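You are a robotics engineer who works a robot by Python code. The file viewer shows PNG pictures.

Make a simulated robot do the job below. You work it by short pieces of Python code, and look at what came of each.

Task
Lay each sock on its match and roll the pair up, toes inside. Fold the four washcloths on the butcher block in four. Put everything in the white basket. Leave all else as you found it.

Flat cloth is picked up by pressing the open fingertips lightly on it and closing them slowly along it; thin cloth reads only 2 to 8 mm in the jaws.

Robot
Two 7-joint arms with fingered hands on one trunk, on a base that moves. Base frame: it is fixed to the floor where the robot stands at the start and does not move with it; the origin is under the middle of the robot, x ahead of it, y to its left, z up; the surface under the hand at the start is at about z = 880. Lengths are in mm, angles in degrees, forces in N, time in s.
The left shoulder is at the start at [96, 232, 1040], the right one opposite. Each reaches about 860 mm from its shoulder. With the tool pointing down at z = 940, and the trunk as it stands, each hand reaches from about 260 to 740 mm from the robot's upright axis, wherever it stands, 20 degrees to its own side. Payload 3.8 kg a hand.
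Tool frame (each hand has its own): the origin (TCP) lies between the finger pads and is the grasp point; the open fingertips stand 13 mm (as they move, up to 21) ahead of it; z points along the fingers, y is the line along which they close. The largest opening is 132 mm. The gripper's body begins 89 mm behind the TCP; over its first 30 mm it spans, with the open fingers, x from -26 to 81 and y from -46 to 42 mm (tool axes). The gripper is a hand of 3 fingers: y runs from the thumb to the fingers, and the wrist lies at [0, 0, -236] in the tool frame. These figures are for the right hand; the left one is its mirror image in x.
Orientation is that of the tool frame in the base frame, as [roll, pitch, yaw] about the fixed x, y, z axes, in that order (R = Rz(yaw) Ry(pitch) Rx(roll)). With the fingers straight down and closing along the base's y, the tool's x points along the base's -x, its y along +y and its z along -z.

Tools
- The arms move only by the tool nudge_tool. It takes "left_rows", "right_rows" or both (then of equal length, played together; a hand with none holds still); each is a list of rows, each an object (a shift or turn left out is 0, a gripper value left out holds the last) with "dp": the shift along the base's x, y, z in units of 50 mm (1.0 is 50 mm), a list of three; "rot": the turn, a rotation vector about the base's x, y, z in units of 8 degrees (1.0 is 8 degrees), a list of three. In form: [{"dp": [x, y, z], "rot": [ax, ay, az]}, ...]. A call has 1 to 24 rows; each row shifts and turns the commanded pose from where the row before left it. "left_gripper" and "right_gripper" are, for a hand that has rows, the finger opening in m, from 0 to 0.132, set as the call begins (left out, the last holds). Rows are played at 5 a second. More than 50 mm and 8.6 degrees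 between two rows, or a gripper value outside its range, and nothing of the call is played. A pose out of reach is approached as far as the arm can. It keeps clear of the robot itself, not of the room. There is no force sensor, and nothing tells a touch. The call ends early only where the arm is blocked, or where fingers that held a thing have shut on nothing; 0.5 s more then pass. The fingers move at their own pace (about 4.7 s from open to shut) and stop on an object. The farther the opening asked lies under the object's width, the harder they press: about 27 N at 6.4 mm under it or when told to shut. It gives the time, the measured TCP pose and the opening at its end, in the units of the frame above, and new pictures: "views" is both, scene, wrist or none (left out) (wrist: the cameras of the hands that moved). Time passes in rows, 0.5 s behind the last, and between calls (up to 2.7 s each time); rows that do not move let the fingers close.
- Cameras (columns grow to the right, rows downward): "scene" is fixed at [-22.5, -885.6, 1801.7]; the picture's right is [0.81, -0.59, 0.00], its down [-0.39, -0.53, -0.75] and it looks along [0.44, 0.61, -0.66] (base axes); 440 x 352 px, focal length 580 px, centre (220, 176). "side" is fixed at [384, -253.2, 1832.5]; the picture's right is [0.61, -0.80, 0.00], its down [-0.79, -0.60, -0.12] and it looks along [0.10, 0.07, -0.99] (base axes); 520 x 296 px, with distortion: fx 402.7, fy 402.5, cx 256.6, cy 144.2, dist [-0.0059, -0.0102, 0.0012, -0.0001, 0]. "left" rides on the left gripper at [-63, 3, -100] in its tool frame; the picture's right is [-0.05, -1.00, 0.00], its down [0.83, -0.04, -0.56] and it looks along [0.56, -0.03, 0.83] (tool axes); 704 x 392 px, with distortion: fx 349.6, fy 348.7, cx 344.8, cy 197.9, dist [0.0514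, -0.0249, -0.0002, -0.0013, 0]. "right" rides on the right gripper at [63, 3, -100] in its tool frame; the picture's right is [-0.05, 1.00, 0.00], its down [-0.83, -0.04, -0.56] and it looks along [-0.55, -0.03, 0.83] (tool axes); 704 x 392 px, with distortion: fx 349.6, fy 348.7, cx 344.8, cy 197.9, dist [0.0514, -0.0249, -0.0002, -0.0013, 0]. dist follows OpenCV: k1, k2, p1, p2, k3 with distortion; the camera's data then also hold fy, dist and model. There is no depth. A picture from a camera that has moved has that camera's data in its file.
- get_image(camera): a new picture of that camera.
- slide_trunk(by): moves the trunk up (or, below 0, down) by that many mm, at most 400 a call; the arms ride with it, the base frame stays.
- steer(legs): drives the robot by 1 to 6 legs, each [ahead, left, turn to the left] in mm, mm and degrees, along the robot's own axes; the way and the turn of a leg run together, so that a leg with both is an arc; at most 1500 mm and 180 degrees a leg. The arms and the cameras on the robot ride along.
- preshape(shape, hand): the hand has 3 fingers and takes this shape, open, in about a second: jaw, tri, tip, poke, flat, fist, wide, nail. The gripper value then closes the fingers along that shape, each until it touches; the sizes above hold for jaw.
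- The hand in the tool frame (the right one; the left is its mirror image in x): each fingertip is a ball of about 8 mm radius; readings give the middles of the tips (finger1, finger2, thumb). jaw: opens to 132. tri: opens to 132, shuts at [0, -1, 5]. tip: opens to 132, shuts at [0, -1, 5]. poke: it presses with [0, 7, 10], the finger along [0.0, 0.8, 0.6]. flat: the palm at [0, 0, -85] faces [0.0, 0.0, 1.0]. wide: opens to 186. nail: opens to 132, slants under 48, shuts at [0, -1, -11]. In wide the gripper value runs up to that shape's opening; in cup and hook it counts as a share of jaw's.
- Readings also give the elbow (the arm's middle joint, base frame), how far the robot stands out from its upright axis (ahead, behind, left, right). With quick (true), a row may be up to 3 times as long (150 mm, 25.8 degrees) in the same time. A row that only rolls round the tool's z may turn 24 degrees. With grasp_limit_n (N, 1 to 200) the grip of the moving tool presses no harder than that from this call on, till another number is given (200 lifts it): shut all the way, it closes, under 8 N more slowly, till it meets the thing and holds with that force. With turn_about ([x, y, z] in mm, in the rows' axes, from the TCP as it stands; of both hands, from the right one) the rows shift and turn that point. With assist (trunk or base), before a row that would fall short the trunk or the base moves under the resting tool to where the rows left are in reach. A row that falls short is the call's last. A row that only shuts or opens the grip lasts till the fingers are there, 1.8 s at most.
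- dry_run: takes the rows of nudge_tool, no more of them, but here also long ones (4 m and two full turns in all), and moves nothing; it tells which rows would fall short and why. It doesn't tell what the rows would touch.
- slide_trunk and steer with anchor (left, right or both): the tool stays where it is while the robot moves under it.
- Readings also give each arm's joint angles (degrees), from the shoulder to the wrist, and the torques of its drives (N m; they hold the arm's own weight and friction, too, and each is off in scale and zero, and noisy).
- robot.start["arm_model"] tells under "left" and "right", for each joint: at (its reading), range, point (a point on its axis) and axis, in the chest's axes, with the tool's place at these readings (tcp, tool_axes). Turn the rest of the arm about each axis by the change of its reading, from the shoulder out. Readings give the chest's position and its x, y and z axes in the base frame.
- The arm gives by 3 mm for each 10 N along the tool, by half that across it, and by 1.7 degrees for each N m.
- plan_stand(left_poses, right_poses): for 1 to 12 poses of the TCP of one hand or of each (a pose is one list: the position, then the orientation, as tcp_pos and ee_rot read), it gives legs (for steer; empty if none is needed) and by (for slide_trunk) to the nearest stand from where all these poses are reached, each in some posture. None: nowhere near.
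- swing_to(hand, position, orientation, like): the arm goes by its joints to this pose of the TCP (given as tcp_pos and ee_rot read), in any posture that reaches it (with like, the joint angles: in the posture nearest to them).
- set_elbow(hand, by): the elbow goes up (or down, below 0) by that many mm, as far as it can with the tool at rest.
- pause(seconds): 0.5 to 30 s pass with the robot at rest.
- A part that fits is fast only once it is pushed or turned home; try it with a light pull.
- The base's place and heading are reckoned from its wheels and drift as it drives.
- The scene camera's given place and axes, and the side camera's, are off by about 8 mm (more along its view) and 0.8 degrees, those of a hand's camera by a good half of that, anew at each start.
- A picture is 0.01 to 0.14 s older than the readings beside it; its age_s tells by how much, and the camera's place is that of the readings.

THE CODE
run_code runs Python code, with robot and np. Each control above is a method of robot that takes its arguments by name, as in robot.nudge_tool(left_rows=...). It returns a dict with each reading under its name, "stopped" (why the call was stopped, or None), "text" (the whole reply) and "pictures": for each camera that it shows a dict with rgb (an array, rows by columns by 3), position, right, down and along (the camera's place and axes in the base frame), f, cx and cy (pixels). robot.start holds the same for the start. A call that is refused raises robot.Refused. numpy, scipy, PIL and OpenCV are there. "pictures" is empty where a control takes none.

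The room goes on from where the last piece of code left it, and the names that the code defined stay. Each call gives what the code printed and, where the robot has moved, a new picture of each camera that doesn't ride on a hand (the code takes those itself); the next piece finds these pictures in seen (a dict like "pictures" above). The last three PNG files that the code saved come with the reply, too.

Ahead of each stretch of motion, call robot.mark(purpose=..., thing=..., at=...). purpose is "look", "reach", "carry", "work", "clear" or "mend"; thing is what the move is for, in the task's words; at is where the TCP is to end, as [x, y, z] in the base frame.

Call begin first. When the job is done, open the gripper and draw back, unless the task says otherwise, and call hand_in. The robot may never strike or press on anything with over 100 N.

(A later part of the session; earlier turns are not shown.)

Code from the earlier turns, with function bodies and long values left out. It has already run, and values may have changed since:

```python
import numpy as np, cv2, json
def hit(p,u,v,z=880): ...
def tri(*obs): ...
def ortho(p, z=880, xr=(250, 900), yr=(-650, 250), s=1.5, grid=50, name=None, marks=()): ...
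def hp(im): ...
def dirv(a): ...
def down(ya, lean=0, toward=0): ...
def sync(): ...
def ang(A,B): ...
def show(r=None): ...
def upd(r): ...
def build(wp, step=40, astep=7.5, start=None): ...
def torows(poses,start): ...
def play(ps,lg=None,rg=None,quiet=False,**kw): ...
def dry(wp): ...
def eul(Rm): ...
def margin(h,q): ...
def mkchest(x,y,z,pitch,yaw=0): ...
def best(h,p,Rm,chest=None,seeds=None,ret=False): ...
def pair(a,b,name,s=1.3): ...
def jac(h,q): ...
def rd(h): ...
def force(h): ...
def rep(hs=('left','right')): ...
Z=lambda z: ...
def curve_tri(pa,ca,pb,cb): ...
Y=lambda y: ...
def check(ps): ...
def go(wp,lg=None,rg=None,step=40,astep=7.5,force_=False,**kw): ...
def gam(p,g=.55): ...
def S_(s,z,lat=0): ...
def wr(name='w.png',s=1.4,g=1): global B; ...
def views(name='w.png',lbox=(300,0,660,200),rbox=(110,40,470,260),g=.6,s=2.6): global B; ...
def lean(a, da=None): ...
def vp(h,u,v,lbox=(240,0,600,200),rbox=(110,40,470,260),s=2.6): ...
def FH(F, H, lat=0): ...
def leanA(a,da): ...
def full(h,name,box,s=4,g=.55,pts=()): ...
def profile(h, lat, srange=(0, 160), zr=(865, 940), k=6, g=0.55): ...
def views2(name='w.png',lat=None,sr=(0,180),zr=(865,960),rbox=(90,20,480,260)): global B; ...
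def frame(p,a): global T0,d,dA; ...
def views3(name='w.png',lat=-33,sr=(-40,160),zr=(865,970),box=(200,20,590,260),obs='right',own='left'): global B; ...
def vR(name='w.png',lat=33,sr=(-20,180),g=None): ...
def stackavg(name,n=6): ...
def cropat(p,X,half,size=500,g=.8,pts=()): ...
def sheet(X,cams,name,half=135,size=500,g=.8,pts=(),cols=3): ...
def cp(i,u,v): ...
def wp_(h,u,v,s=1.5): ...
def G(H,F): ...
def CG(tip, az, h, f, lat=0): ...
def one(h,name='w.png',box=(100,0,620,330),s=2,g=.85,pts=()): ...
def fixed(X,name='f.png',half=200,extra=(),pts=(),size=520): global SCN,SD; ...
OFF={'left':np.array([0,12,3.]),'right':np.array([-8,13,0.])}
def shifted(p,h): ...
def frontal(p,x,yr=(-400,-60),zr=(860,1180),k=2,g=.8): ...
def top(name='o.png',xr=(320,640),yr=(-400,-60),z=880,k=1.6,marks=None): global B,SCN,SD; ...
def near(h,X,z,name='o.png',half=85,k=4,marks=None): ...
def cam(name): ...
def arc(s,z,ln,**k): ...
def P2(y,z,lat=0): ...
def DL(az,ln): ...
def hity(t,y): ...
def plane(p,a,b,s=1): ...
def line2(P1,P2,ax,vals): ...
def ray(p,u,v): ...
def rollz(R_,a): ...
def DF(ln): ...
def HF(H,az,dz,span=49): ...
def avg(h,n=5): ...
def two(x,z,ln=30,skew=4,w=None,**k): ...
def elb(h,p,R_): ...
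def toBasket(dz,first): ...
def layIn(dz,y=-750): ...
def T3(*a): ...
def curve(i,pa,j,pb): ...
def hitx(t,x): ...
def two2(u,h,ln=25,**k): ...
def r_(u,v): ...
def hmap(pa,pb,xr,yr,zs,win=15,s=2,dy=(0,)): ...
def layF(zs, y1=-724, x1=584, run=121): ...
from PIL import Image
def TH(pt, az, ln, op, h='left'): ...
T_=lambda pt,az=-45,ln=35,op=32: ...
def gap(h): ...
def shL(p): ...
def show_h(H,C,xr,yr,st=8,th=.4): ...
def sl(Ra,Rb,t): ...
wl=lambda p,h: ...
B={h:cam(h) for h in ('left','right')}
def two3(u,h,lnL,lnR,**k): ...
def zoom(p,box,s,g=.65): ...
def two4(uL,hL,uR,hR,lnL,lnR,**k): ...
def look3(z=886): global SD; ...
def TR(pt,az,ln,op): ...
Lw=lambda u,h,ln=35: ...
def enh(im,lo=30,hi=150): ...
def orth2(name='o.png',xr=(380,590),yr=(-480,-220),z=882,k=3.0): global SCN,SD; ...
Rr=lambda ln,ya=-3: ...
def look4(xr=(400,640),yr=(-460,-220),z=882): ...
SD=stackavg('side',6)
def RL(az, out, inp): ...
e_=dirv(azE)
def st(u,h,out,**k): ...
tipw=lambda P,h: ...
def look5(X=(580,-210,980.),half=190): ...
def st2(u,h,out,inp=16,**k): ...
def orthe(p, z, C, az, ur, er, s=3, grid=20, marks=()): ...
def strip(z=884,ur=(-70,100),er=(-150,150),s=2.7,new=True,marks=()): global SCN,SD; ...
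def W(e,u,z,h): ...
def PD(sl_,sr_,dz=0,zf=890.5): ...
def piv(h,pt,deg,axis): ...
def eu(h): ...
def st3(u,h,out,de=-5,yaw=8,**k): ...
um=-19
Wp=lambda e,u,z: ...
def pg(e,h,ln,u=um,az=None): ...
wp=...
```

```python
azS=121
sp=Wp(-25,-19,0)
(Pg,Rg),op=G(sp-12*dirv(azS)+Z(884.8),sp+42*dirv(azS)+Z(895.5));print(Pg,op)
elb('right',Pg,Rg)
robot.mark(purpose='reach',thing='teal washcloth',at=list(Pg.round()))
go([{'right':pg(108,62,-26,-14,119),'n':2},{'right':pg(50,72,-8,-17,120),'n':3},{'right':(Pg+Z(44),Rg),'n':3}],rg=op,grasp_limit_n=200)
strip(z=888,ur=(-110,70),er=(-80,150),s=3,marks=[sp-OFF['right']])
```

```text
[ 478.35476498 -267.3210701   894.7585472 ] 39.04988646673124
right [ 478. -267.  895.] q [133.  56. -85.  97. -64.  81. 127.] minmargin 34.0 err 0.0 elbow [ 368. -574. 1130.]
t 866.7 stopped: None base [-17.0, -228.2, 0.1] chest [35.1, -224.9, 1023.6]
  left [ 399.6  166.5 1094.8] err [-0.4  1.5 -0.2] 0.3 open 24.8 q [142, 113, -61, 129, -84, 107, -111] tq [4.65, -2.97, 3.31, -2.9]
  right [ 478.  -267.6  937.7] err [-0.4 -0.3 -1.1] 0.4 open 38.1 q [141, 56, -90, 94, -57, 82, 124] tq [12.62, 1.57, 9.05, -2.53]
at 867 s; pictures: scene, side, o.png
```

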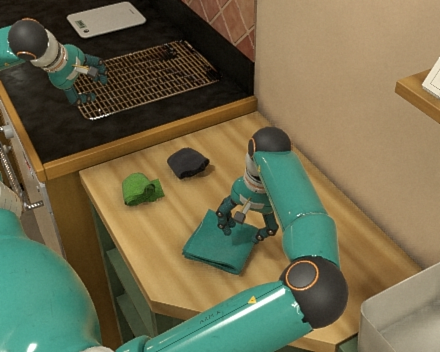

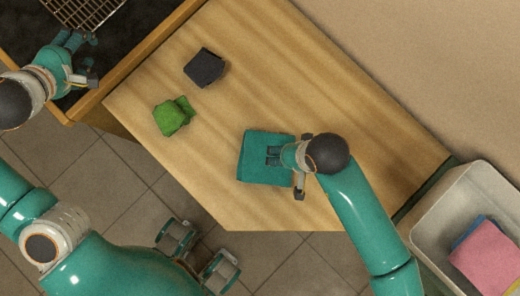

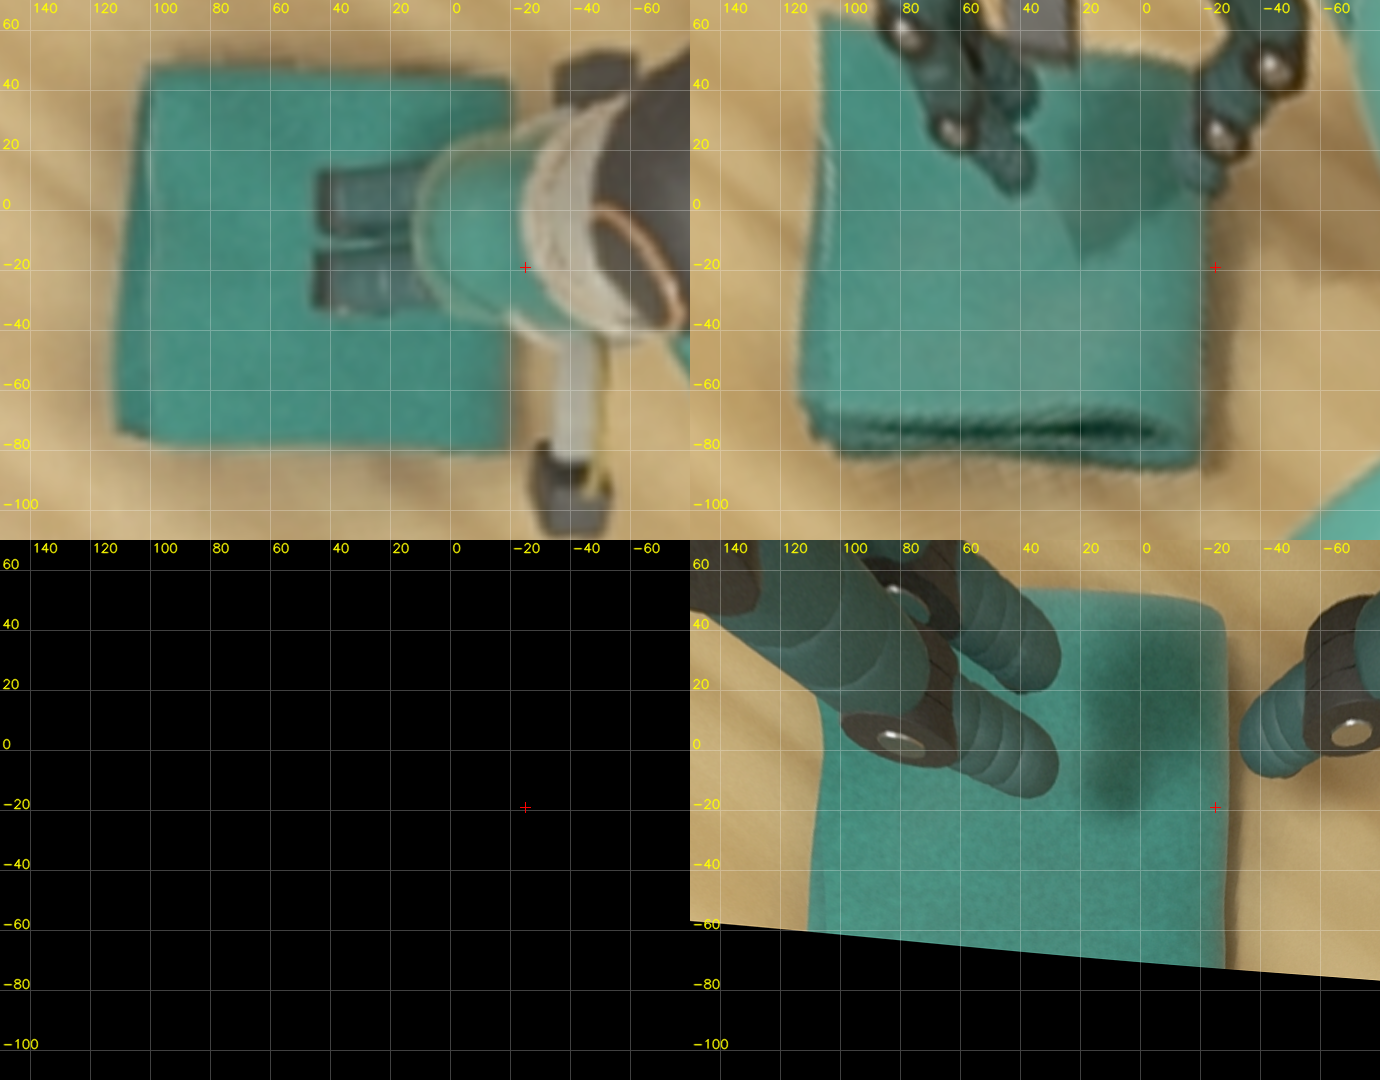

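```python
sp=Wp(-29,-19,0)
(Pg,Rg),op=G(sp-11*dirv(azS)+Z(884.8),sp+43*dirv(azS)+Z(896))
go([{'right':(Pg+Z(10),Rg),'n':2},{'right':(Pg,Rg),'n':2}],quiet=True)
go([{'right':(Pg,Rg),'n':3},{'right':(Pg+Z(1.5),Rg),'n':4}],rg=0,grasp_limit_n=25)
print(gap('right'))
B['right']=avg('right',3);z1=zoom(B['right'],(130,0,560,330),1.8)
robot.mark(purpose='carry',thing='teal washcloth',at=[570,-700,985])
go([{'right':(Pg+Z(14)+3*e_,Rg),'n':2},{'right':(Pg+Z(50)+16*e_,DL(azS,6)),'n':2}])
print(gap('right'))
fixed(Wp(20,um,900)-OFF['right'],half=120,size=560)
B['right']=avg('right',3);Image.fromarray(np.hstack([z1,zoom(B['right'],(130,0,560,330),1.8)])).save('z1.png')
```

```text
t 871.0 stopped: None base [-17.0, -228.2, 0.1] chest [34.8, -224.9, 1023.6]
  left [ 399.2  166.4 1094.9] err [-0.8  1.4 -0.1] 0.3 open 24.8 q [142, 113, -61, 129, -84, 107, -111] tq [4.96, -2.72, 3.41, -2.82]
  right [ 478.6 -267.9  897.8] err [-1.4  2.   1.3] 0.3 open 7.1 q [137, 56, -91, 96, -60, 78, 124] tq [10.52, 2.11, 5.89, -1.93]
21.461603361615087
t 872.3 stopped: None base [-17.0, -228.2, 0.1] chest [35.1, -225.2, 1023.5]
  left [ 399.6  166.1 1094.9] err [-0.4  1.1 -0.1] 0.3 open 24.8 q [142, 113, -61, 129, -84, 107, -111] tq [4.7, -2.28, 3.22, -2.89]
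  right [ 470.6 -256.4  943.8] err [-0.9 -0.1 -1.2] 0.1 open 7.1 q [145, 53, -92, 95, -59, 83, 128] tq [11.84, 1.81, 8.46, -3.96]
21.453769316278542
at 872 s; pictures: scene, side, f.png, z1.png
```

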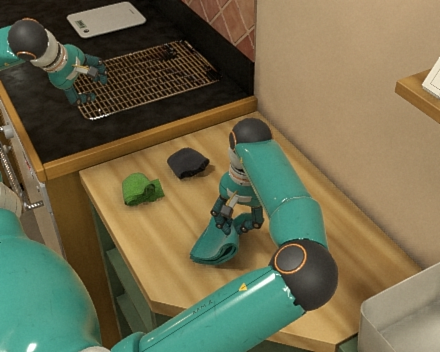

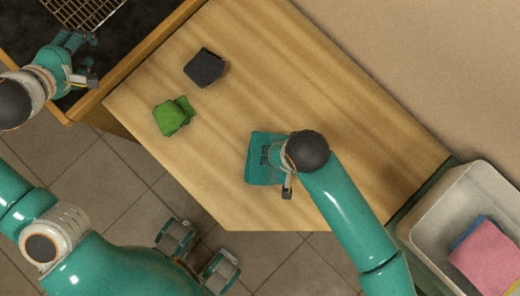

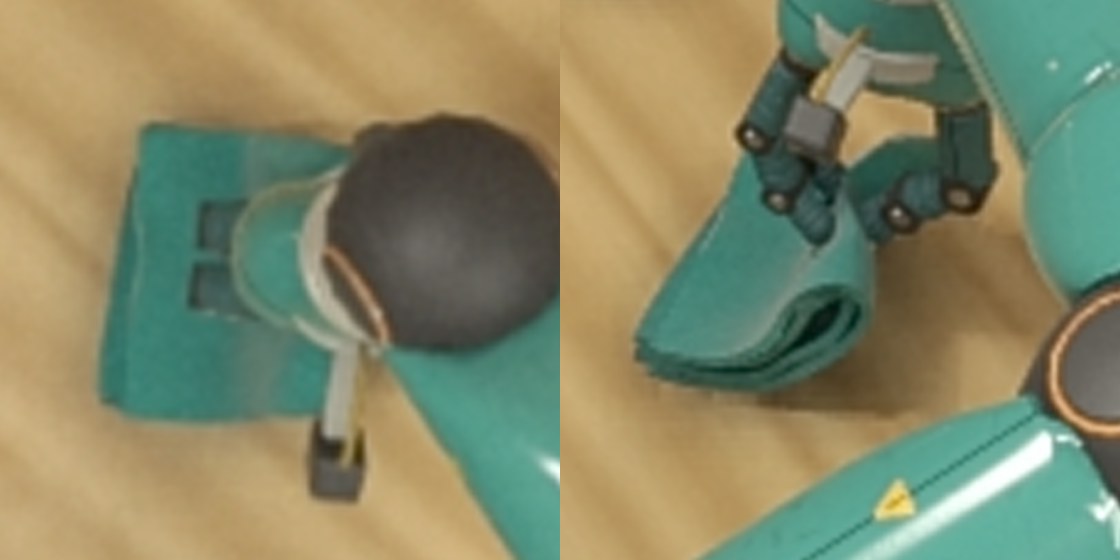

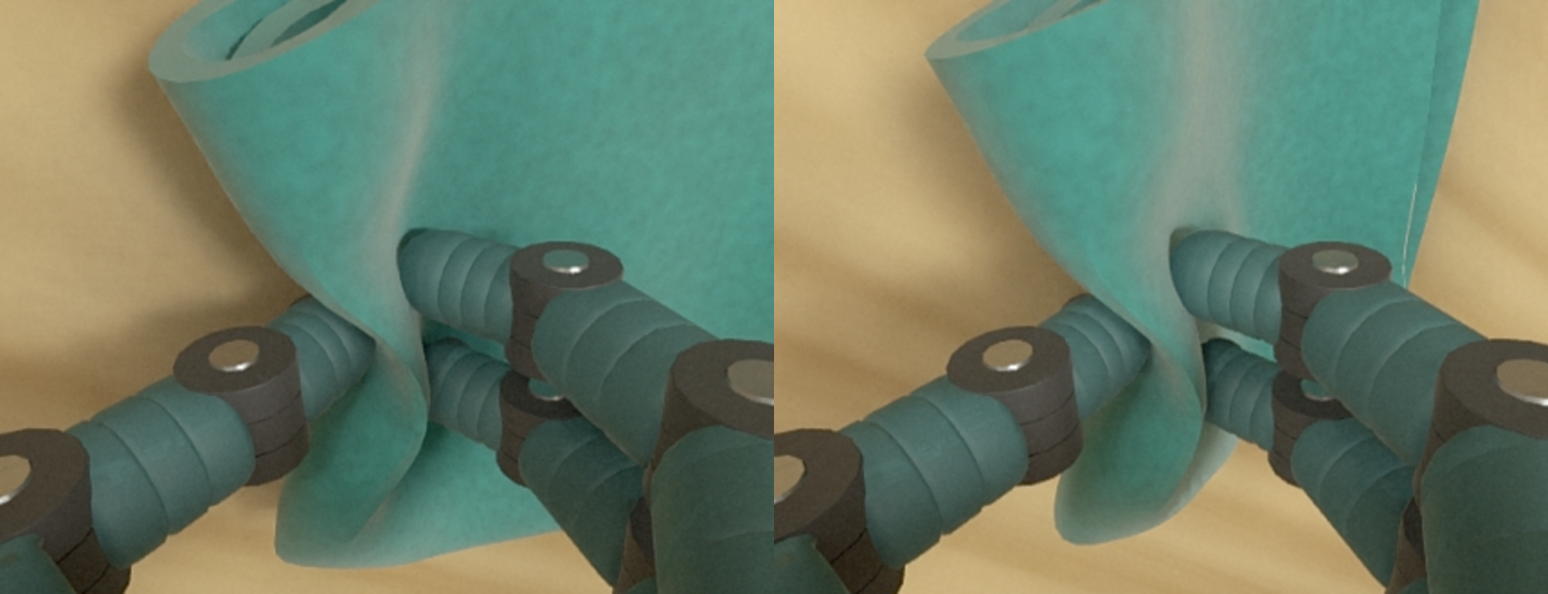

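```python
wp=[{'right':((460,-240,990),DL(azS,0)),'n':3},{'right':((466,-258,1040),down(123,6,-60)),'n':3},{'right':((488,-335,1090),down(127,16,-62)),'n':4},{'right':((515,-430,1125),down(128,30,-62)),'n':4}]
wp2=[{'right':((545,-525,1140),down(122,42,-61)),'n':4},{'right':((566,-620,1140),down(108,50,-66)),'n':4},{'right':((576,-720,1128),down(89,49,-85)),'n':5}]
for w in wp+wp2: elb('right',*w['right'])
print(check(build(wp+wp2)))
go(wp)
print(gap('right'))
fixed(np.array([530,-450,1070.]),half=120,size=560)
B['right']=avg('right',3);Image.fromarray(zoom(B['right'],(0,0,704,392),1.5)).save('z1.png')
```

```text
right [ 460. -240.  990.] q [147.  48. -85.  91. -61.  93. 134.] minmargin 22.0 err 0.0 elbow [ 356. -519. 1196.]
right [ 466. -258. 1040.] q [154.  47. -87.  86. -60. 100. 128.] minmargin 15.0 err 0.0 elbow [ 340. -508. 1225.]
right [ 488. -335. 1090.] q [161.  52. -94.  84. -64. 108. 115.] minmargin 7.0 err 0.0 elbow [ 313. -531. 1252.]
right [ 515. -430. 1125.] q [ 166.   58. -101.   85.  -76.  113.  103.] minmargin 2.0 err 0.0 elbow [ 290. -562. 1262.]
right [ 545. -525. 1140.] q [ 165.   67. -103.   89.  -93.  114.   99.] minmargin 1.0 err 0.0 elbow [ 278. -607. 1247.]
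right [ 566. -620. 1140.] q [ 161.   74. -105.   89. -107.  113.  102.] minmargin 2.0 err 0.0 elbow [ 270. -643. 1223.]
right [ 576. -720. 1128.] q [ 158.   72. -114.   68. -109.  111.  100.] minmargin 4.0 err 0.0 elbow [ 285. -635. 1215.]
True
t 875.7 stopped: None base [-17.0, -228.2, 0.1] chest [35.1, -225.0, 1023.4]
  left [ 399.5  166.3 1094.9] err [-0.5  1.3 -0.1] 0.3 open 24.8 q [142, 113, -61, 129, -84, 107, -111] tq [4.82, -3.11, 3.43, -2.85]
  right [ 515.  -429.7 1124.8] err [ 0.   0.3 -0.2] 0.1 open 6.5 q [164, 58, -98, 86, -77, 114, 103] tq [10.73, 0.28, 6.45, -4.22]
21.09989508705683
at 878 s; pictures: scene, side, f.png, z1.png
```

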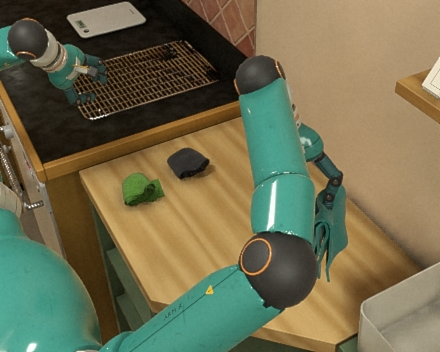

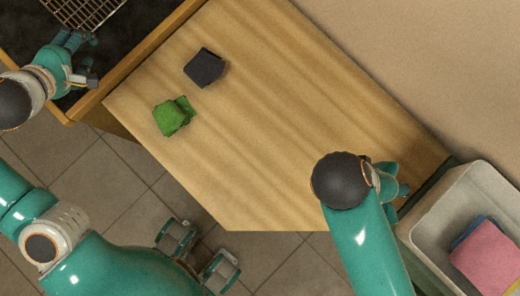

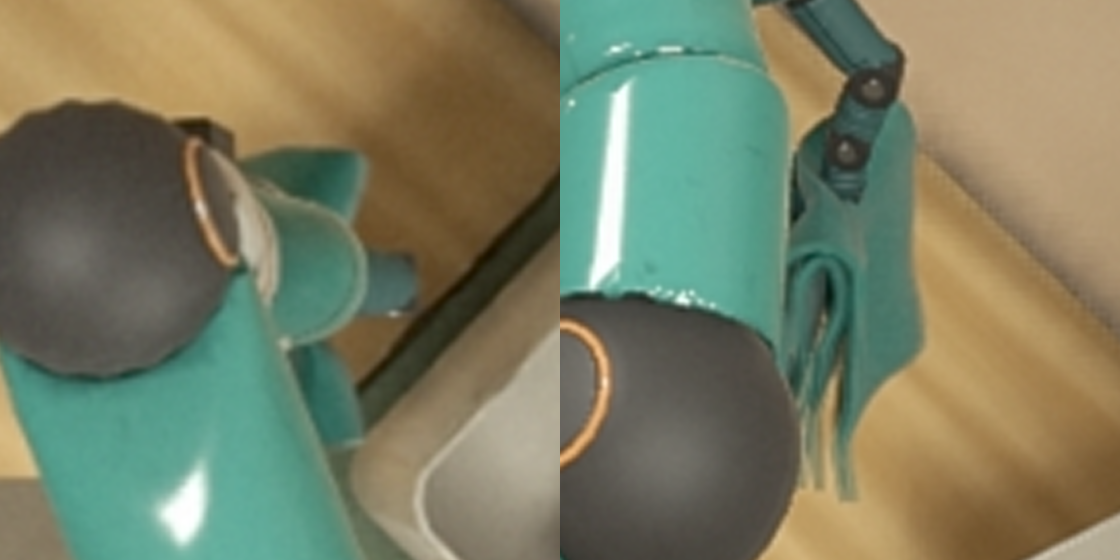

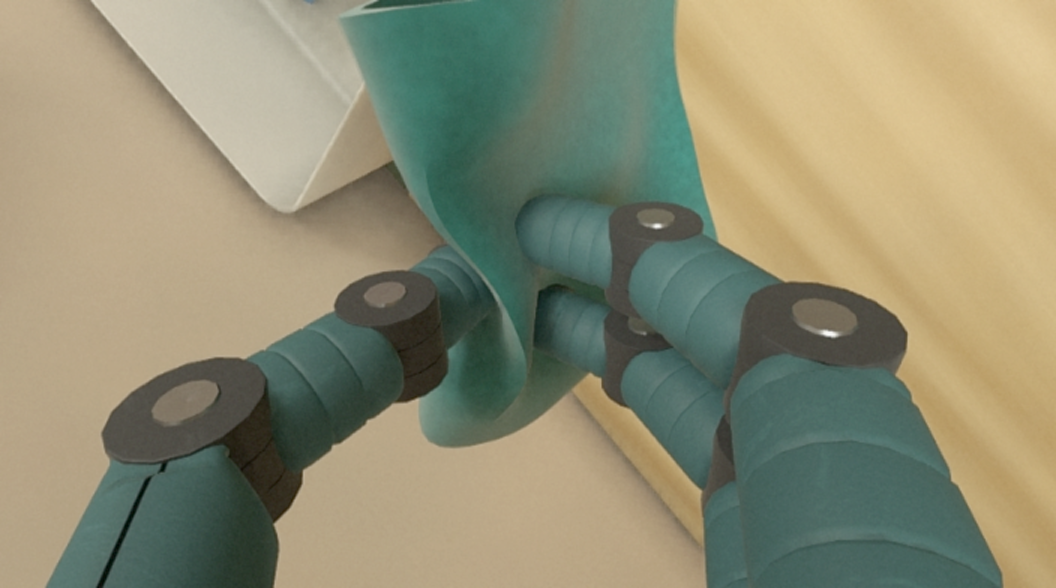

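```python
p,u,v=cp(1,848,497);print([hit(p,u,v,z).round() for z in (990,1005,1020)])
wp2=[{'right':((532,-480,1146),down(125,39,-62)),'n':3},{'right':((550,-540,1150),down(120,47,-62)),'n':3},{'right':((566,-620,1142),down(108,51,-66)),'n':4},{'right':((574,-720,1126),down(89,50,-85)),'n':5},{'right':((570,-775,1100),DF(49)),'n':3}]
for w in wp2: elb('right',*w['right']);print('   wrist',(np.array(w['right'][0])-236*w['right'][1][:,2]).round())
go(wp2)
print(gap('right'))
fixed(np.array([575,-780,1000.]),half=170,size=560)
B['right']=avg('right',3);Image.fromarray(zoom(B['right'],(0,0,704,392),1.6)).save('z1.png')
```

```text
[array([ 503., -494.,  990.]), array([ 494., -502., 1005.]), array([ 484., -509., 1020.])]
right [ 532. -480. 1146.] q [ 167.   61. -104.   86.  -86.  115.  100.] minmargin 0.0 err 0.0 elbow [ 281. -577. 1262.]
   wrist [ 462. -349. 1329.]
right [ 550. -540. 1150.] q [ 165.   67. -104.   90.  -98.  114.   99.] minmargin 1.0 err 0.0 elbow [ 276. -607. 1248.]
   wrist [ 469. -388. 1311.]
right [ 566. -620. 1142.] q [ 161.   74. -105.   89. -108.  113.  102.] minmargin 2.0 err 0.0 elbow [ 270. -642. 1224.]
   wrist [ 491. -452. 1291.]
right [ 574. -720. 1126.] q [ 159.   72. -114.   70. -109.  111.  101.] minmargin 4.0 err 0.0 elbow [ 283. -638. 1214.]
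   wrist [ 558. -540. 1278.]
right [ 570. -775. 1100.] q [ 154.   70. -118.   57. -108.  109.   96.] minmargin 6.0 err 0.0 elbow [ 300. -632. 1199.]
   wrist [ 592. -598. 1255.]
t 882.4 stopped: None base [-17.0, -228.2, 0.1] chest [35.1, -225.2, 1023.5]
  left [ 399.6  166.1 1094.9] err [-0.4  1.1 -0.1] 0.3 open 24.8 q [142, 113, -61, 129, -84, 107, -111] tq [4.83, -2.86, 3.4, -2.94]
  right [ 569.8 -774.5 1098.5] err [-0.2  0.5 -1.5] 0.3 open 6.1 q [152, 71, -115, 58, -110, 110, 96] tq [11.84, -1.28, 5.76, -3.09]
20.346683718430977
at 884 s; pictures: scene, side, f.png, z1.png
```

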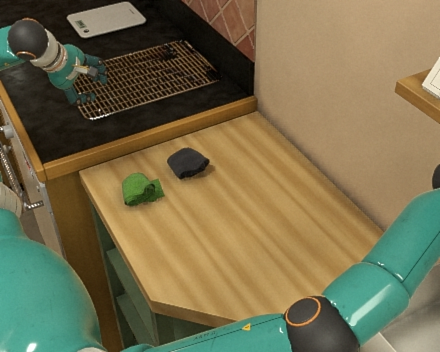

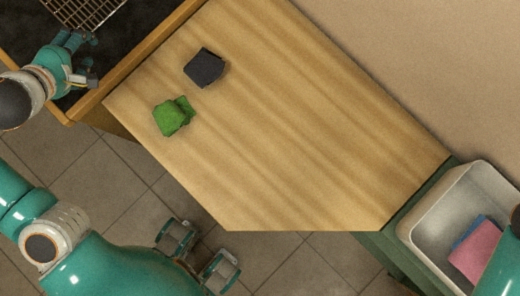

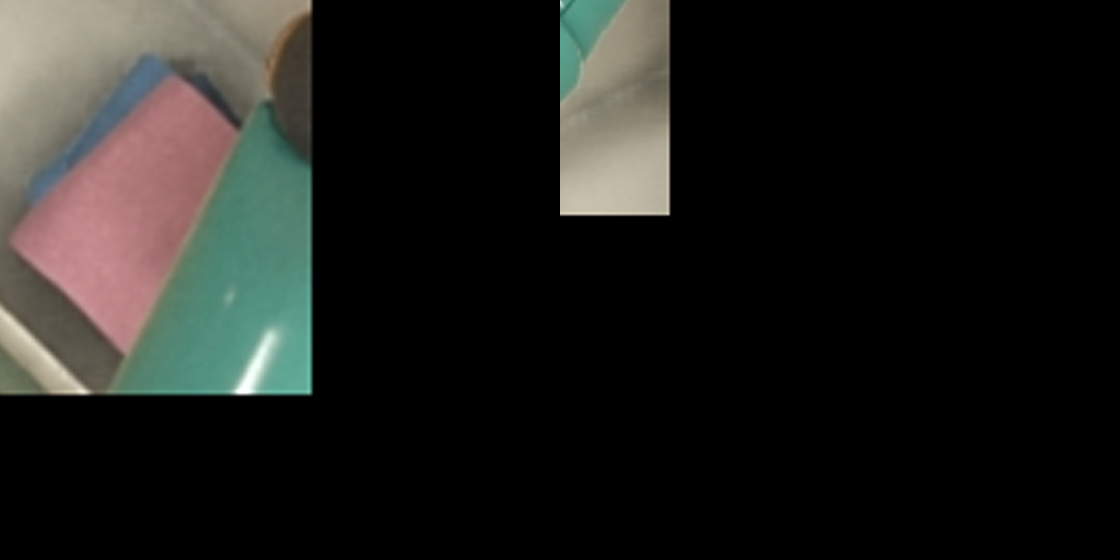

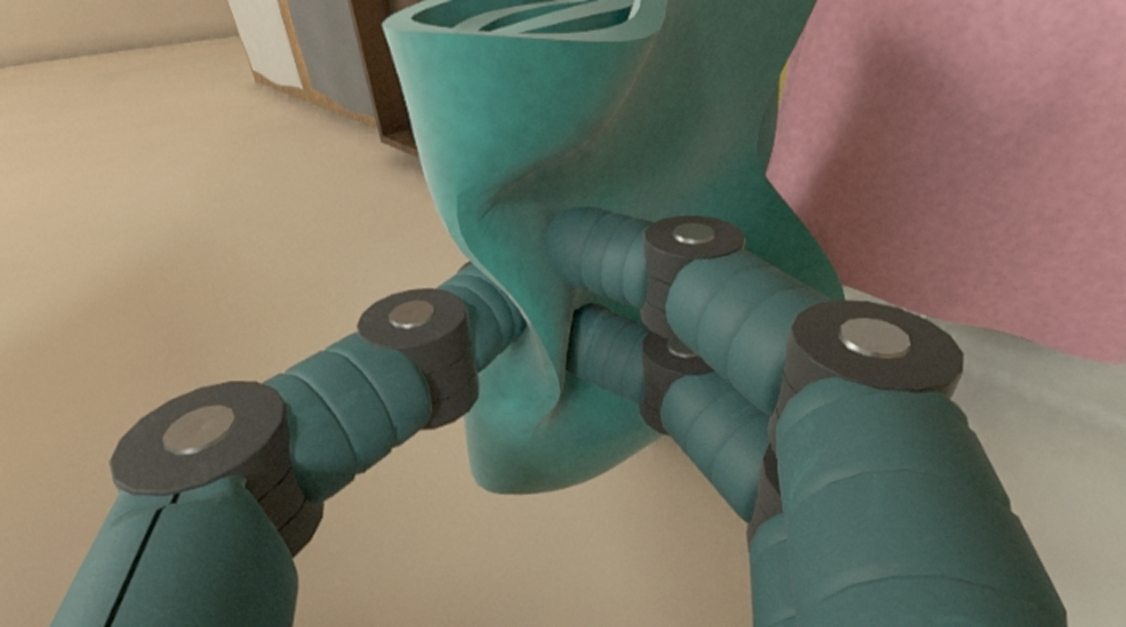

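```python
pr=B['right']
for uv in ((815,0),(785,70),(768,175),(820,245),(845,295),(783,85),(1120,360),(900,300)):
    print(uv,[hit(pr,uv[0]/1.6,uv[1]/1.6,z).round() for z in (950,965,990,1005)])
print(pr['position'])
Image.fromarray(np.hstack([ortho(gam(p,.8),955,(460,700),(-880,-600),2.2,grid=20) for p in (pr,)]+[ortho(gam(SD,.8),955,(468,708),(-893,-613),2.2,grid=20)])).save('o.png')
```

```text
(815, 0) [array([ 525., -797.,  950.]), array([ 525., -789.,  965.]), array([ 523., -776.,  990.]), array([ 523., -768., 1005.])]
(785, 70) [array([ 546., -806.,  950.]), array([ 544., -797.,  965.]), array([ 541., -783.,  990.]), array([ 539., -774., 1005.])]
(768, 175) [array([ 586., -810.,  950.]), array([ 581., -801.,  965.]), array([ 572., -786.,  990.]), array([ 567., -778., 1005.])]
(820, 245) [array([ 611., -786.,  950.]), array([ 604., -779.,  965.]), array([ 593., -767.,  990.]), array([ 586., -760., 1005.])]
(845, 295) [array([ 630., -774.,  950.]), array([ 622., -768.,  965.]), array([ 608., -758.,  990.]), array([ 600., -751., 1005.])]
(783, 85) [array([ 552., -806.,  950.]), array([ 549., -797.,  965.]), array([ 545., -783.,  990.]), array([ 542., -775., 1005.])]
(1120, 360) [array([ 629., -695.,  950.]), array([ 621., -695.,  965.]), array([ 607., -694.,  990.]), array([ 599., -693., 1005.])]
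(900, 300) [array([ 627., -755.,  950.]), array([ 619., -750.,  965.]), array([ 606., -742.,  990.]), array([ 598., -737., 1005.])]
[ 516.47836828 -687.08859067 1159.30757881]
at 884 s; pictures: o.png
```

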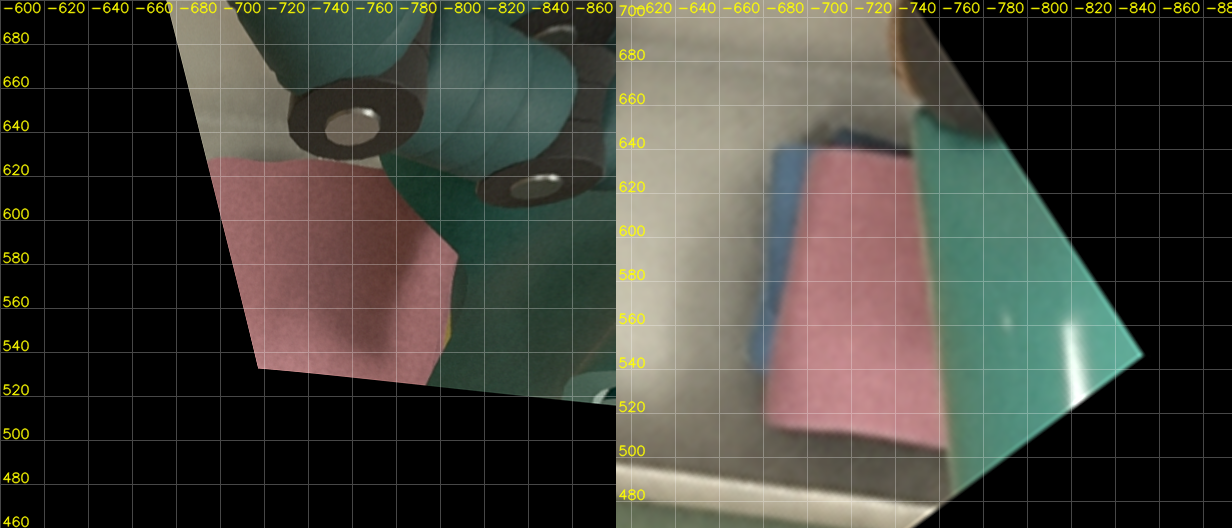

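```python
wp=[{'right':((568,-816,1090),DF(50)),'n':3},{'right':((568,-800,1070),DF(50)),'n':2},{'right':((570,-770,1056),DF(50)),'n':2},{'right':((572,-741,1034),DF(49)),'n':2},{'right':((574,-718,1008),DF(48)),'n':2},{'right':((575,-705,989),DF(47)),'n':2}]
go(wp)
print(gap('right'))
fixed(np.array([575,-760,970.]),half=150,size=560)
B['right']=avg('right',3);Image.fromarray(zoom(B['right'],(0,0,704,392),1.6)).save('z1.png')
```

```text
t 887.3 stopped: None base [-17.0, -228.2, 0.1] chest [35.0, -225.0, 1024.0]
  left [ 399.6  166.3 1094.8] err [-0.4  1.3 -0.2] 0.3 open 24.8 q [142, 113, -61, 129, -84, 107, -111] tq [4.56, -2.16, 3.43, -2.79]
  right [ 574.7 -704.1  988.1] err [-0.3  0.9 -0.9] 0.2 open 6.1 q [145, 70, -115, 73, -101, 108, 118] tq [11.85, -0.27, 7.27, -3.65]
19.851183474795267
at 887 s; pictures: scene, side, f.png, z1.png
```

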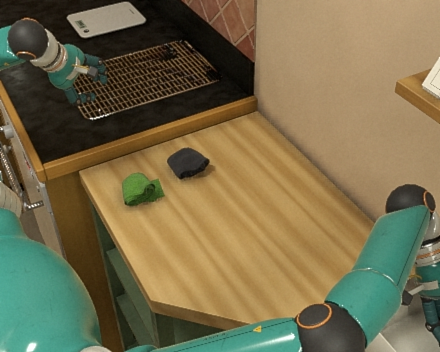

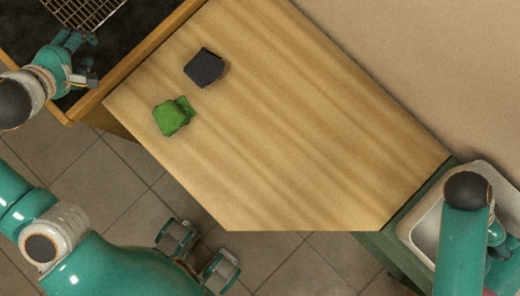

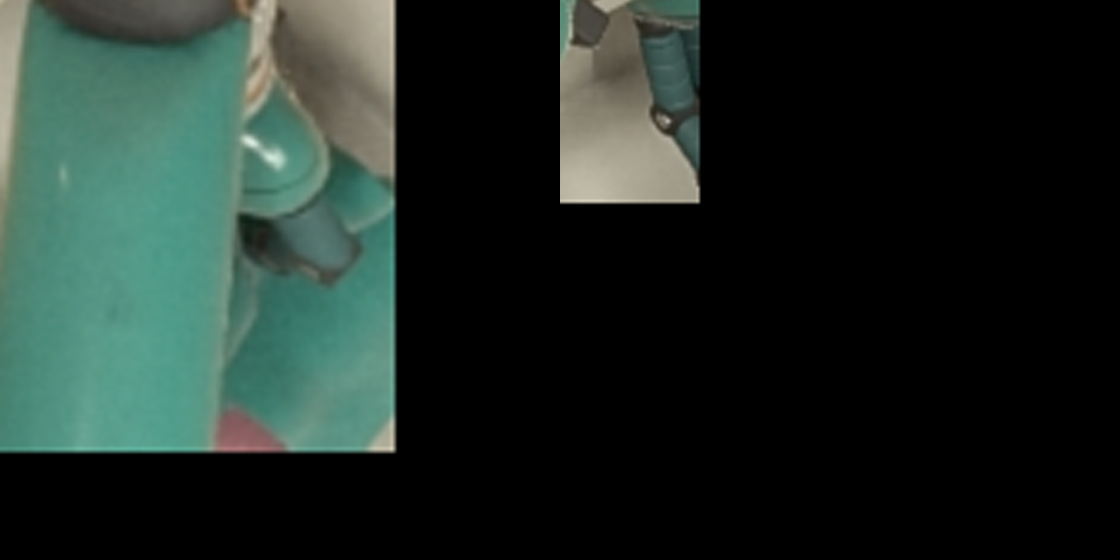

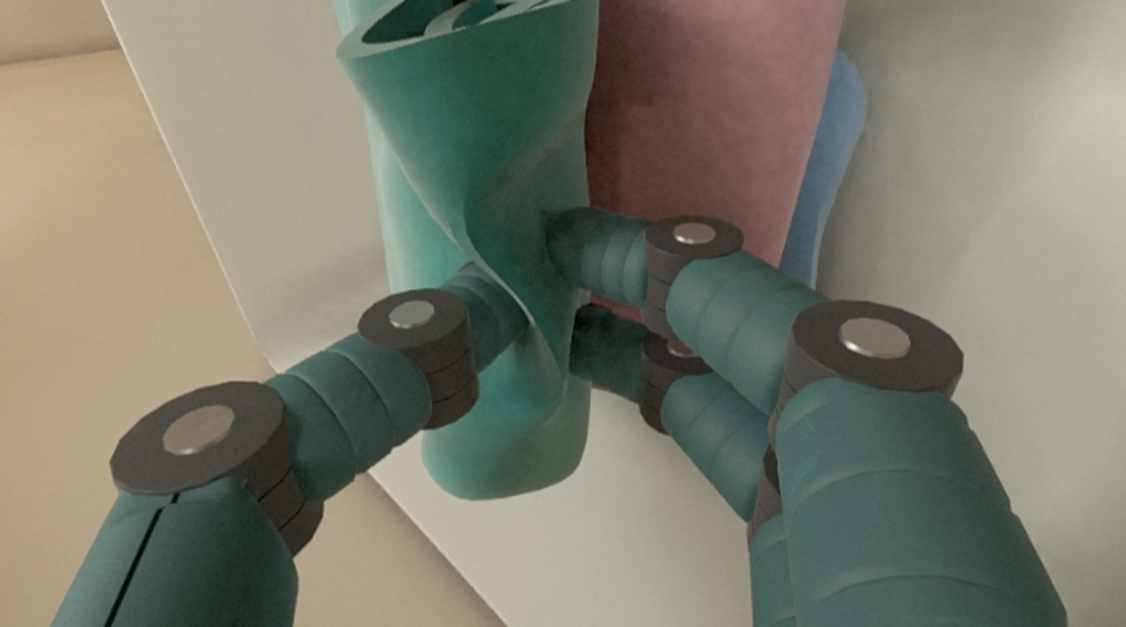

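```python
elb('right',(576,-696,984),DF(54))
go([{'right':((576,-696,983),DF(54)),'n':2}],quiet=True)
robot.mark(purpose='clear',thing='teal washcloth',at=[578,-670,1085])
go([{'right':((576,-696,989),DF(54)),'n':2},{'right':((576,-695,992),DF(54)),'n':2}],rg=32,grasp_limit_n=200,quiet=True)
B['right']=avg('right',3);z1=zoom(B['right'],(0,0,704,392),1.3)
go([{'right':((578,-676,995),DF(52)),'n':2},{'right':((579,-660,1012),DF(45)),'n':2}])
B['right']=avg('right',3);Image.fromarray(np.vstack([z1,zoom(B['right'],(0,0,704,392),1.3)])).save('z1.png')
fixed(np.array([575,-760,970.]),half=150,size=560)
```

```text
right [ 576. -696.  984.] q [ 148.   65. -124.   75. -100.  107.  122.] minmargin 8.0 err 0.0 elbow [ 326. -614. 1179.]
t 890.5 stopped: None base [-17.0, -228.2, 0.1] chest [35.0, -225.1, 1024.0]
  left [ 399.5  166.2 1094.8] err [-0.5  1.2 -0.2] 0.3 open 24.8 q [142, 113, -61, 129, -84, 107, -111] tq [4.95, -2.38, 3.36, -2.83]
  right [ 578.8 -659.5 1011.6] err [-0.2  0.5 -0.4] 0.1 open 32.6 q [146, 66, -112, 71, -98, 112, 119] tq [12.28, -0.35, 6.8, -3.89]
at 891 s; pictures: scene, side, z1.png, f.png
```

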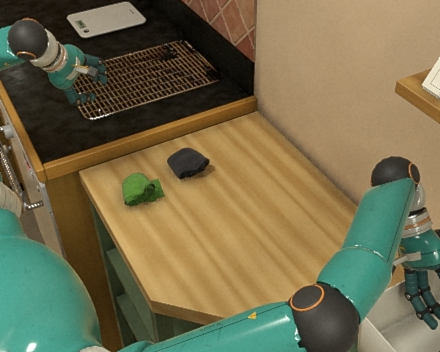

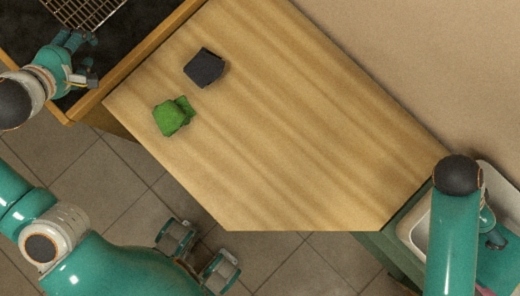

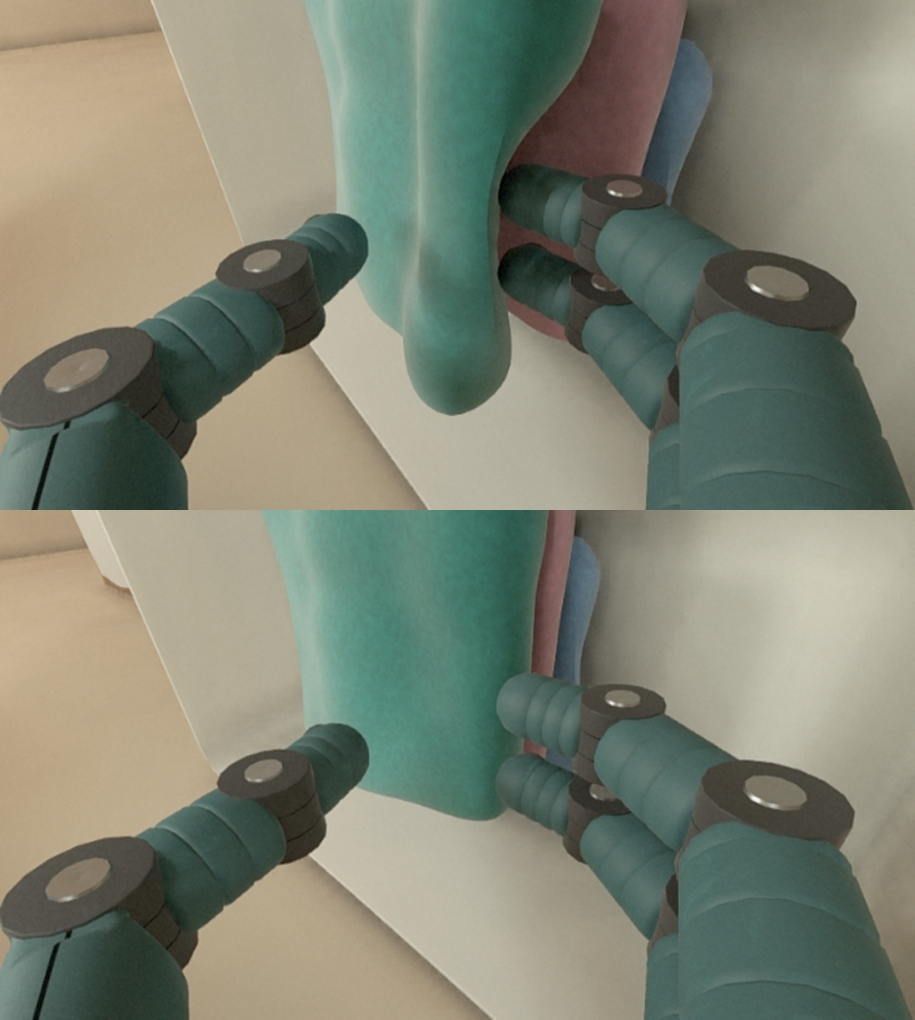

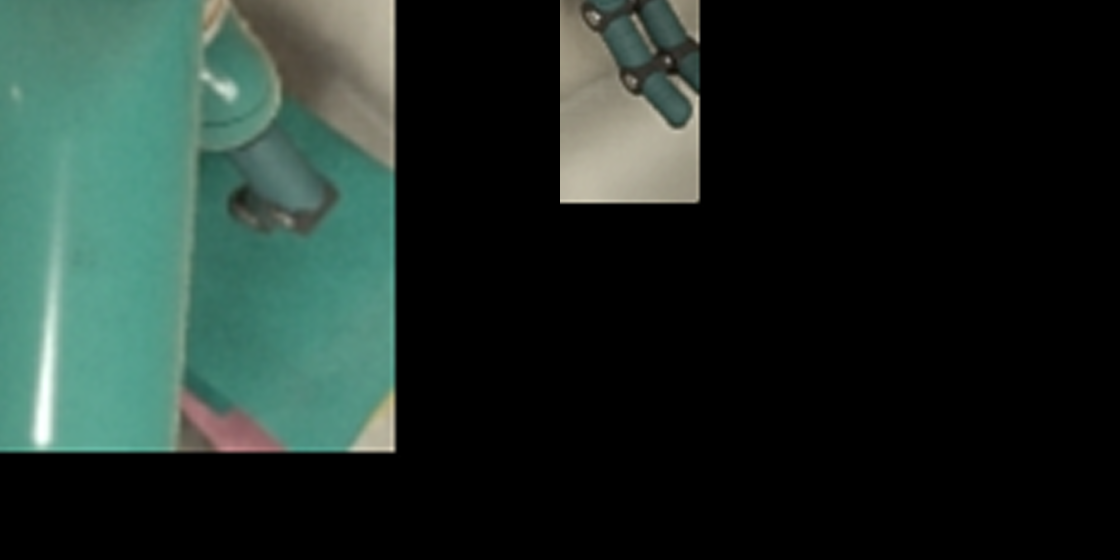

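```python
P=((500,-735,1085),down(88,28,-92))
elb('right',*P)
go([{'right':((568,-668,1060),DF(36)),'n':2},{'right':P,'n':3}])
B['right']=avg('right',5);Image.fromarray(zoom(B['right'],(100,0,650,330),2,.7)).save('z1.png')
pr=B['right'];print(pr['position'])
ortho(gam(pr,.8),975,(460,700),(-880,-600),3,grid=20,name='o.png');
```

```text
right [ 500. -735. 1085.] q [ 162.   86. -112.   77.  -94.  115.  102.] minmargin 0.0 err 0.0 elbow [ 230. -696. 1197.]
t 892.8 stopped: None base [-17.0, -228.2, 0.1] chest [35.2, -225.1, 1023.3]
  left [ 399.6  166.2 1094.8] err [-0.4  1.2 -0.2] 0.3 open 24.8 q [142, 113, -61, 129, -84, 107, -111] tq [4.91, -2.98, 3.35, -2.88]
  right [ 499.9 -735.6 1083.7] err [-0.1 -0.6 -1.3] 0.3 open 32.3 q [160, 87, -109, 77, -95, 116, 102] tq [8.09, -3.38, 7.47, -2.47]
[ 437.92304299 -680.82635374 1169.28008705]
at 893 s; pictures: scene, side, z1.png, o.png
```

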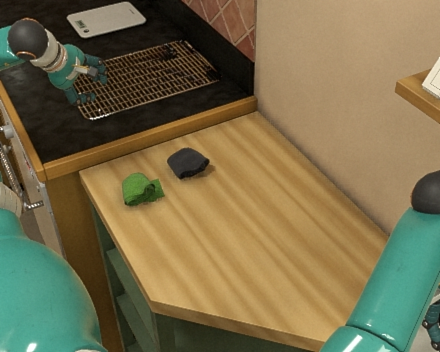

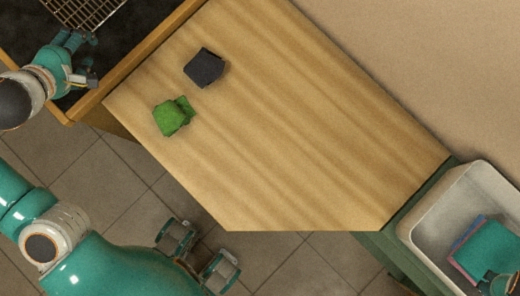

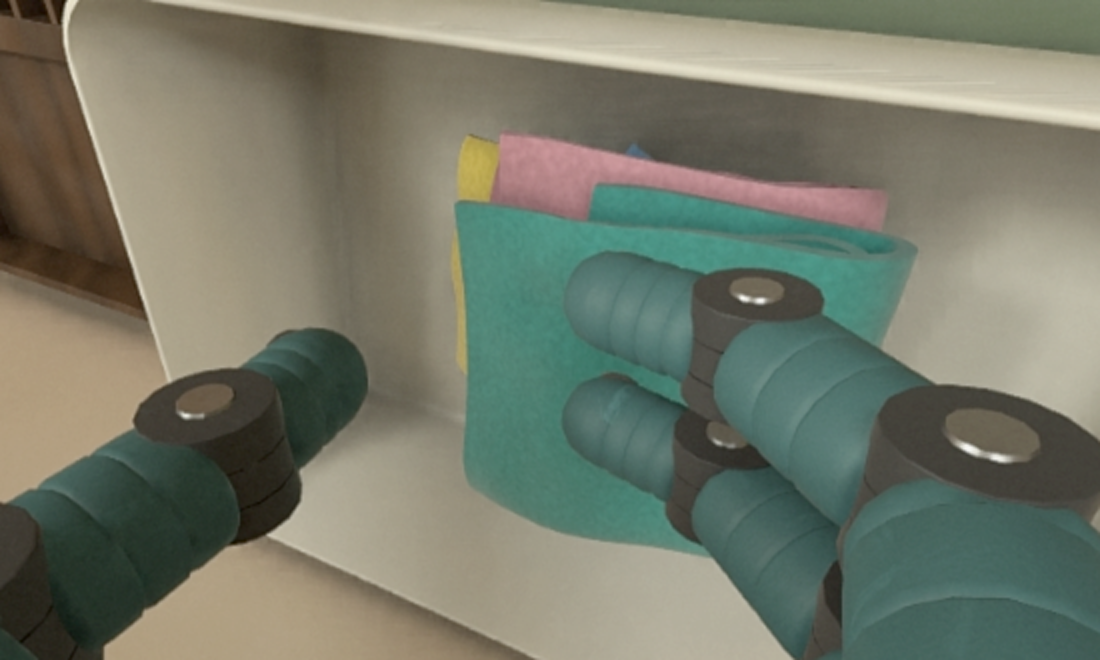

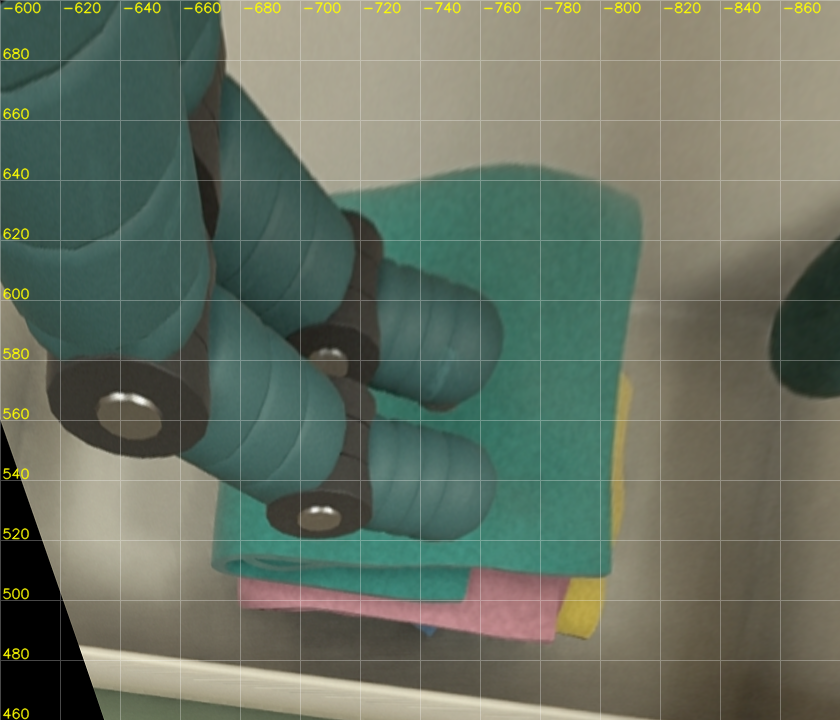

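```python
PA=B['right']
P=((556,-722,1040),DF(28))
elb('right',*P)
robot.mark(purpose='mend',thing='teal washcloth',at=[556,-712,990])
go([{'right':P,'n':3}],rg=14,grasp_limit_n=200)
B['right']=avg('right',6);PB=B['right'];Image.fromarray(zoom(PB,(100,0,650,392),1.8,.7)).save('z1.png')
```

```text
right [ 556. -722. 1040.] q [ 153.   77. -113.   65.  -90.  108.  105.] minmargin 7.0 err 0.0 elbow [ 280. -661. 1190.]
t 894.0 stopped: None base [-17.1, -228.2, 0.1] chest [34.9, -225.2, 1023.2]
  left [ 399.4  166.  1095. ] err [-0.6  1.   0. ] 0.3 open 24.8 q [142, 113, -61, 129, -84, 107, -111] tq [4.76, -2.1, 3.31, -2.82]
  right [ 555.4 -722.4 1038.8] err [-0.6 -0.4 -1.2] 0.2 open 13.3 q [152, 77, -112, 65, -91, 108, 106] tq [10.82, -1.63, 7.11, -2.54]
at 894 s; pictures: scene, side, z1.png
```

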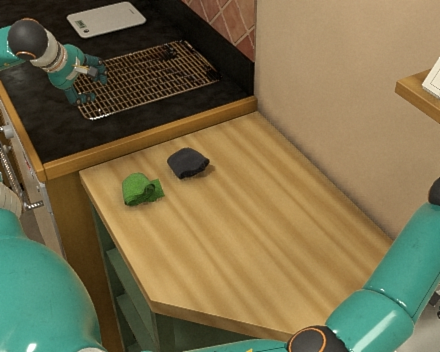

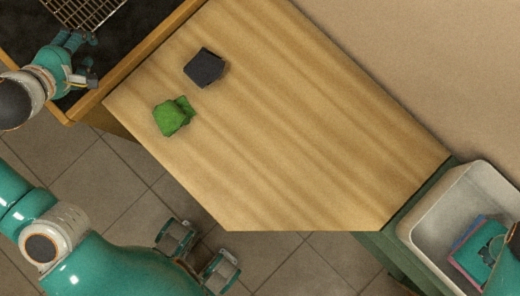

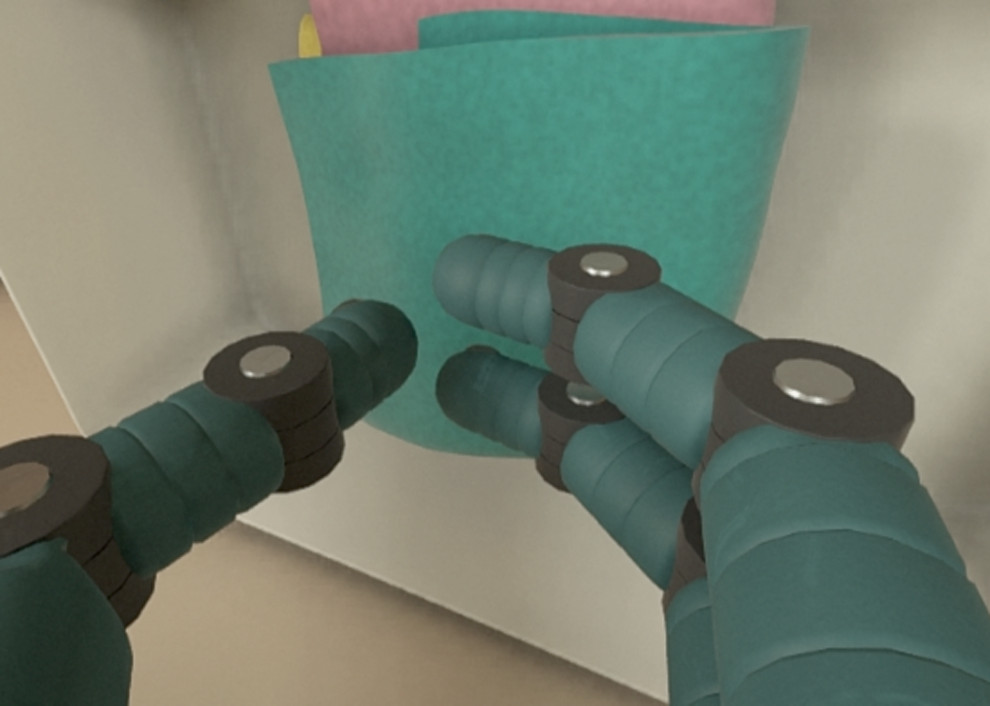

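```python
fa=lambda u,v:(PA,100+u/2,v/2);fb=lambda u,v:(PB,100+u/1.8,v/1.8)
for n,a,b in (('top corner',(456,202),(268,64)),('bottom corner',(597,185),(420,19)),('spine near',(916,248),(808,28))):
    X,e=tri(fa(*a),fb(*b));print(n,X.round(),np.round(e,1))
xr=(505,645);yr=(-820,-660)
H,C=hmap(PA,PB,xr,yr,np.arange(940,1005,2),win=16,dy=(-1,0,1));show_h(H,C,xr,yr,st=10,th=.3)
```

```text
top corner [ 511. -807.  967.] [0.1 0.1]
bottom corner [ 507. -761.  954.] [0.1 0.1]
spine near [ 521. -669.  948.] [0.5 0.5]
[(np.float32(0.394), -1), (np.float32(0.38), 0), (np.float32(0.342), 1)]
      -664 -674 -684 -694 -704 -714 -724 -734 -744 -754 -764 -774 -784 -794 -804 -814
641      .    .    .    .  984    .    .  944  978  980  982  982  980  976  974    .
631      .  944    .    .  992    .    .  982  986  986  984  984  986  984    .    .
621      .    .    .    .    .    .    .    .    .  998 1002 1000  996    .    .  972
611      .    .    .    .    .    .  978    .  940    . 1004 1004    .    .    .  972
601      .    .    .    .    .    .    .    .  946    .    .    .    .    .    .    .
591    976    .    .    .    .    .  960  958  952  954    .    .    .    .    .    .
581      .  964    .    .  998    .  964  980  958  958    .    .    .  974  972  972
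571      .  974    .    .    .    .    .  956  952  946  980  978  976  974  972  970
561      .    .    .    .    .    . 1004 1004  984  980  980  978  976  972  970  970
551    944  946    .    .    .    . 1004    .    .    .  978  976  972  972  970  968
541    952  952    .    .    .    .    .    .    .    .    .  972  972  970  968  968
531    954  954    .    .    .    .    .    .    .    .    .  974  972  970  968  968
521    968  942  940  968  970  968  972  972    .  974  974  972  970  970  968  968
511      .    .  990  990    .  968  970  972  972  974  974  972  968    .  968  968
at 894 s; pictures: none, as the robot has not moved
```

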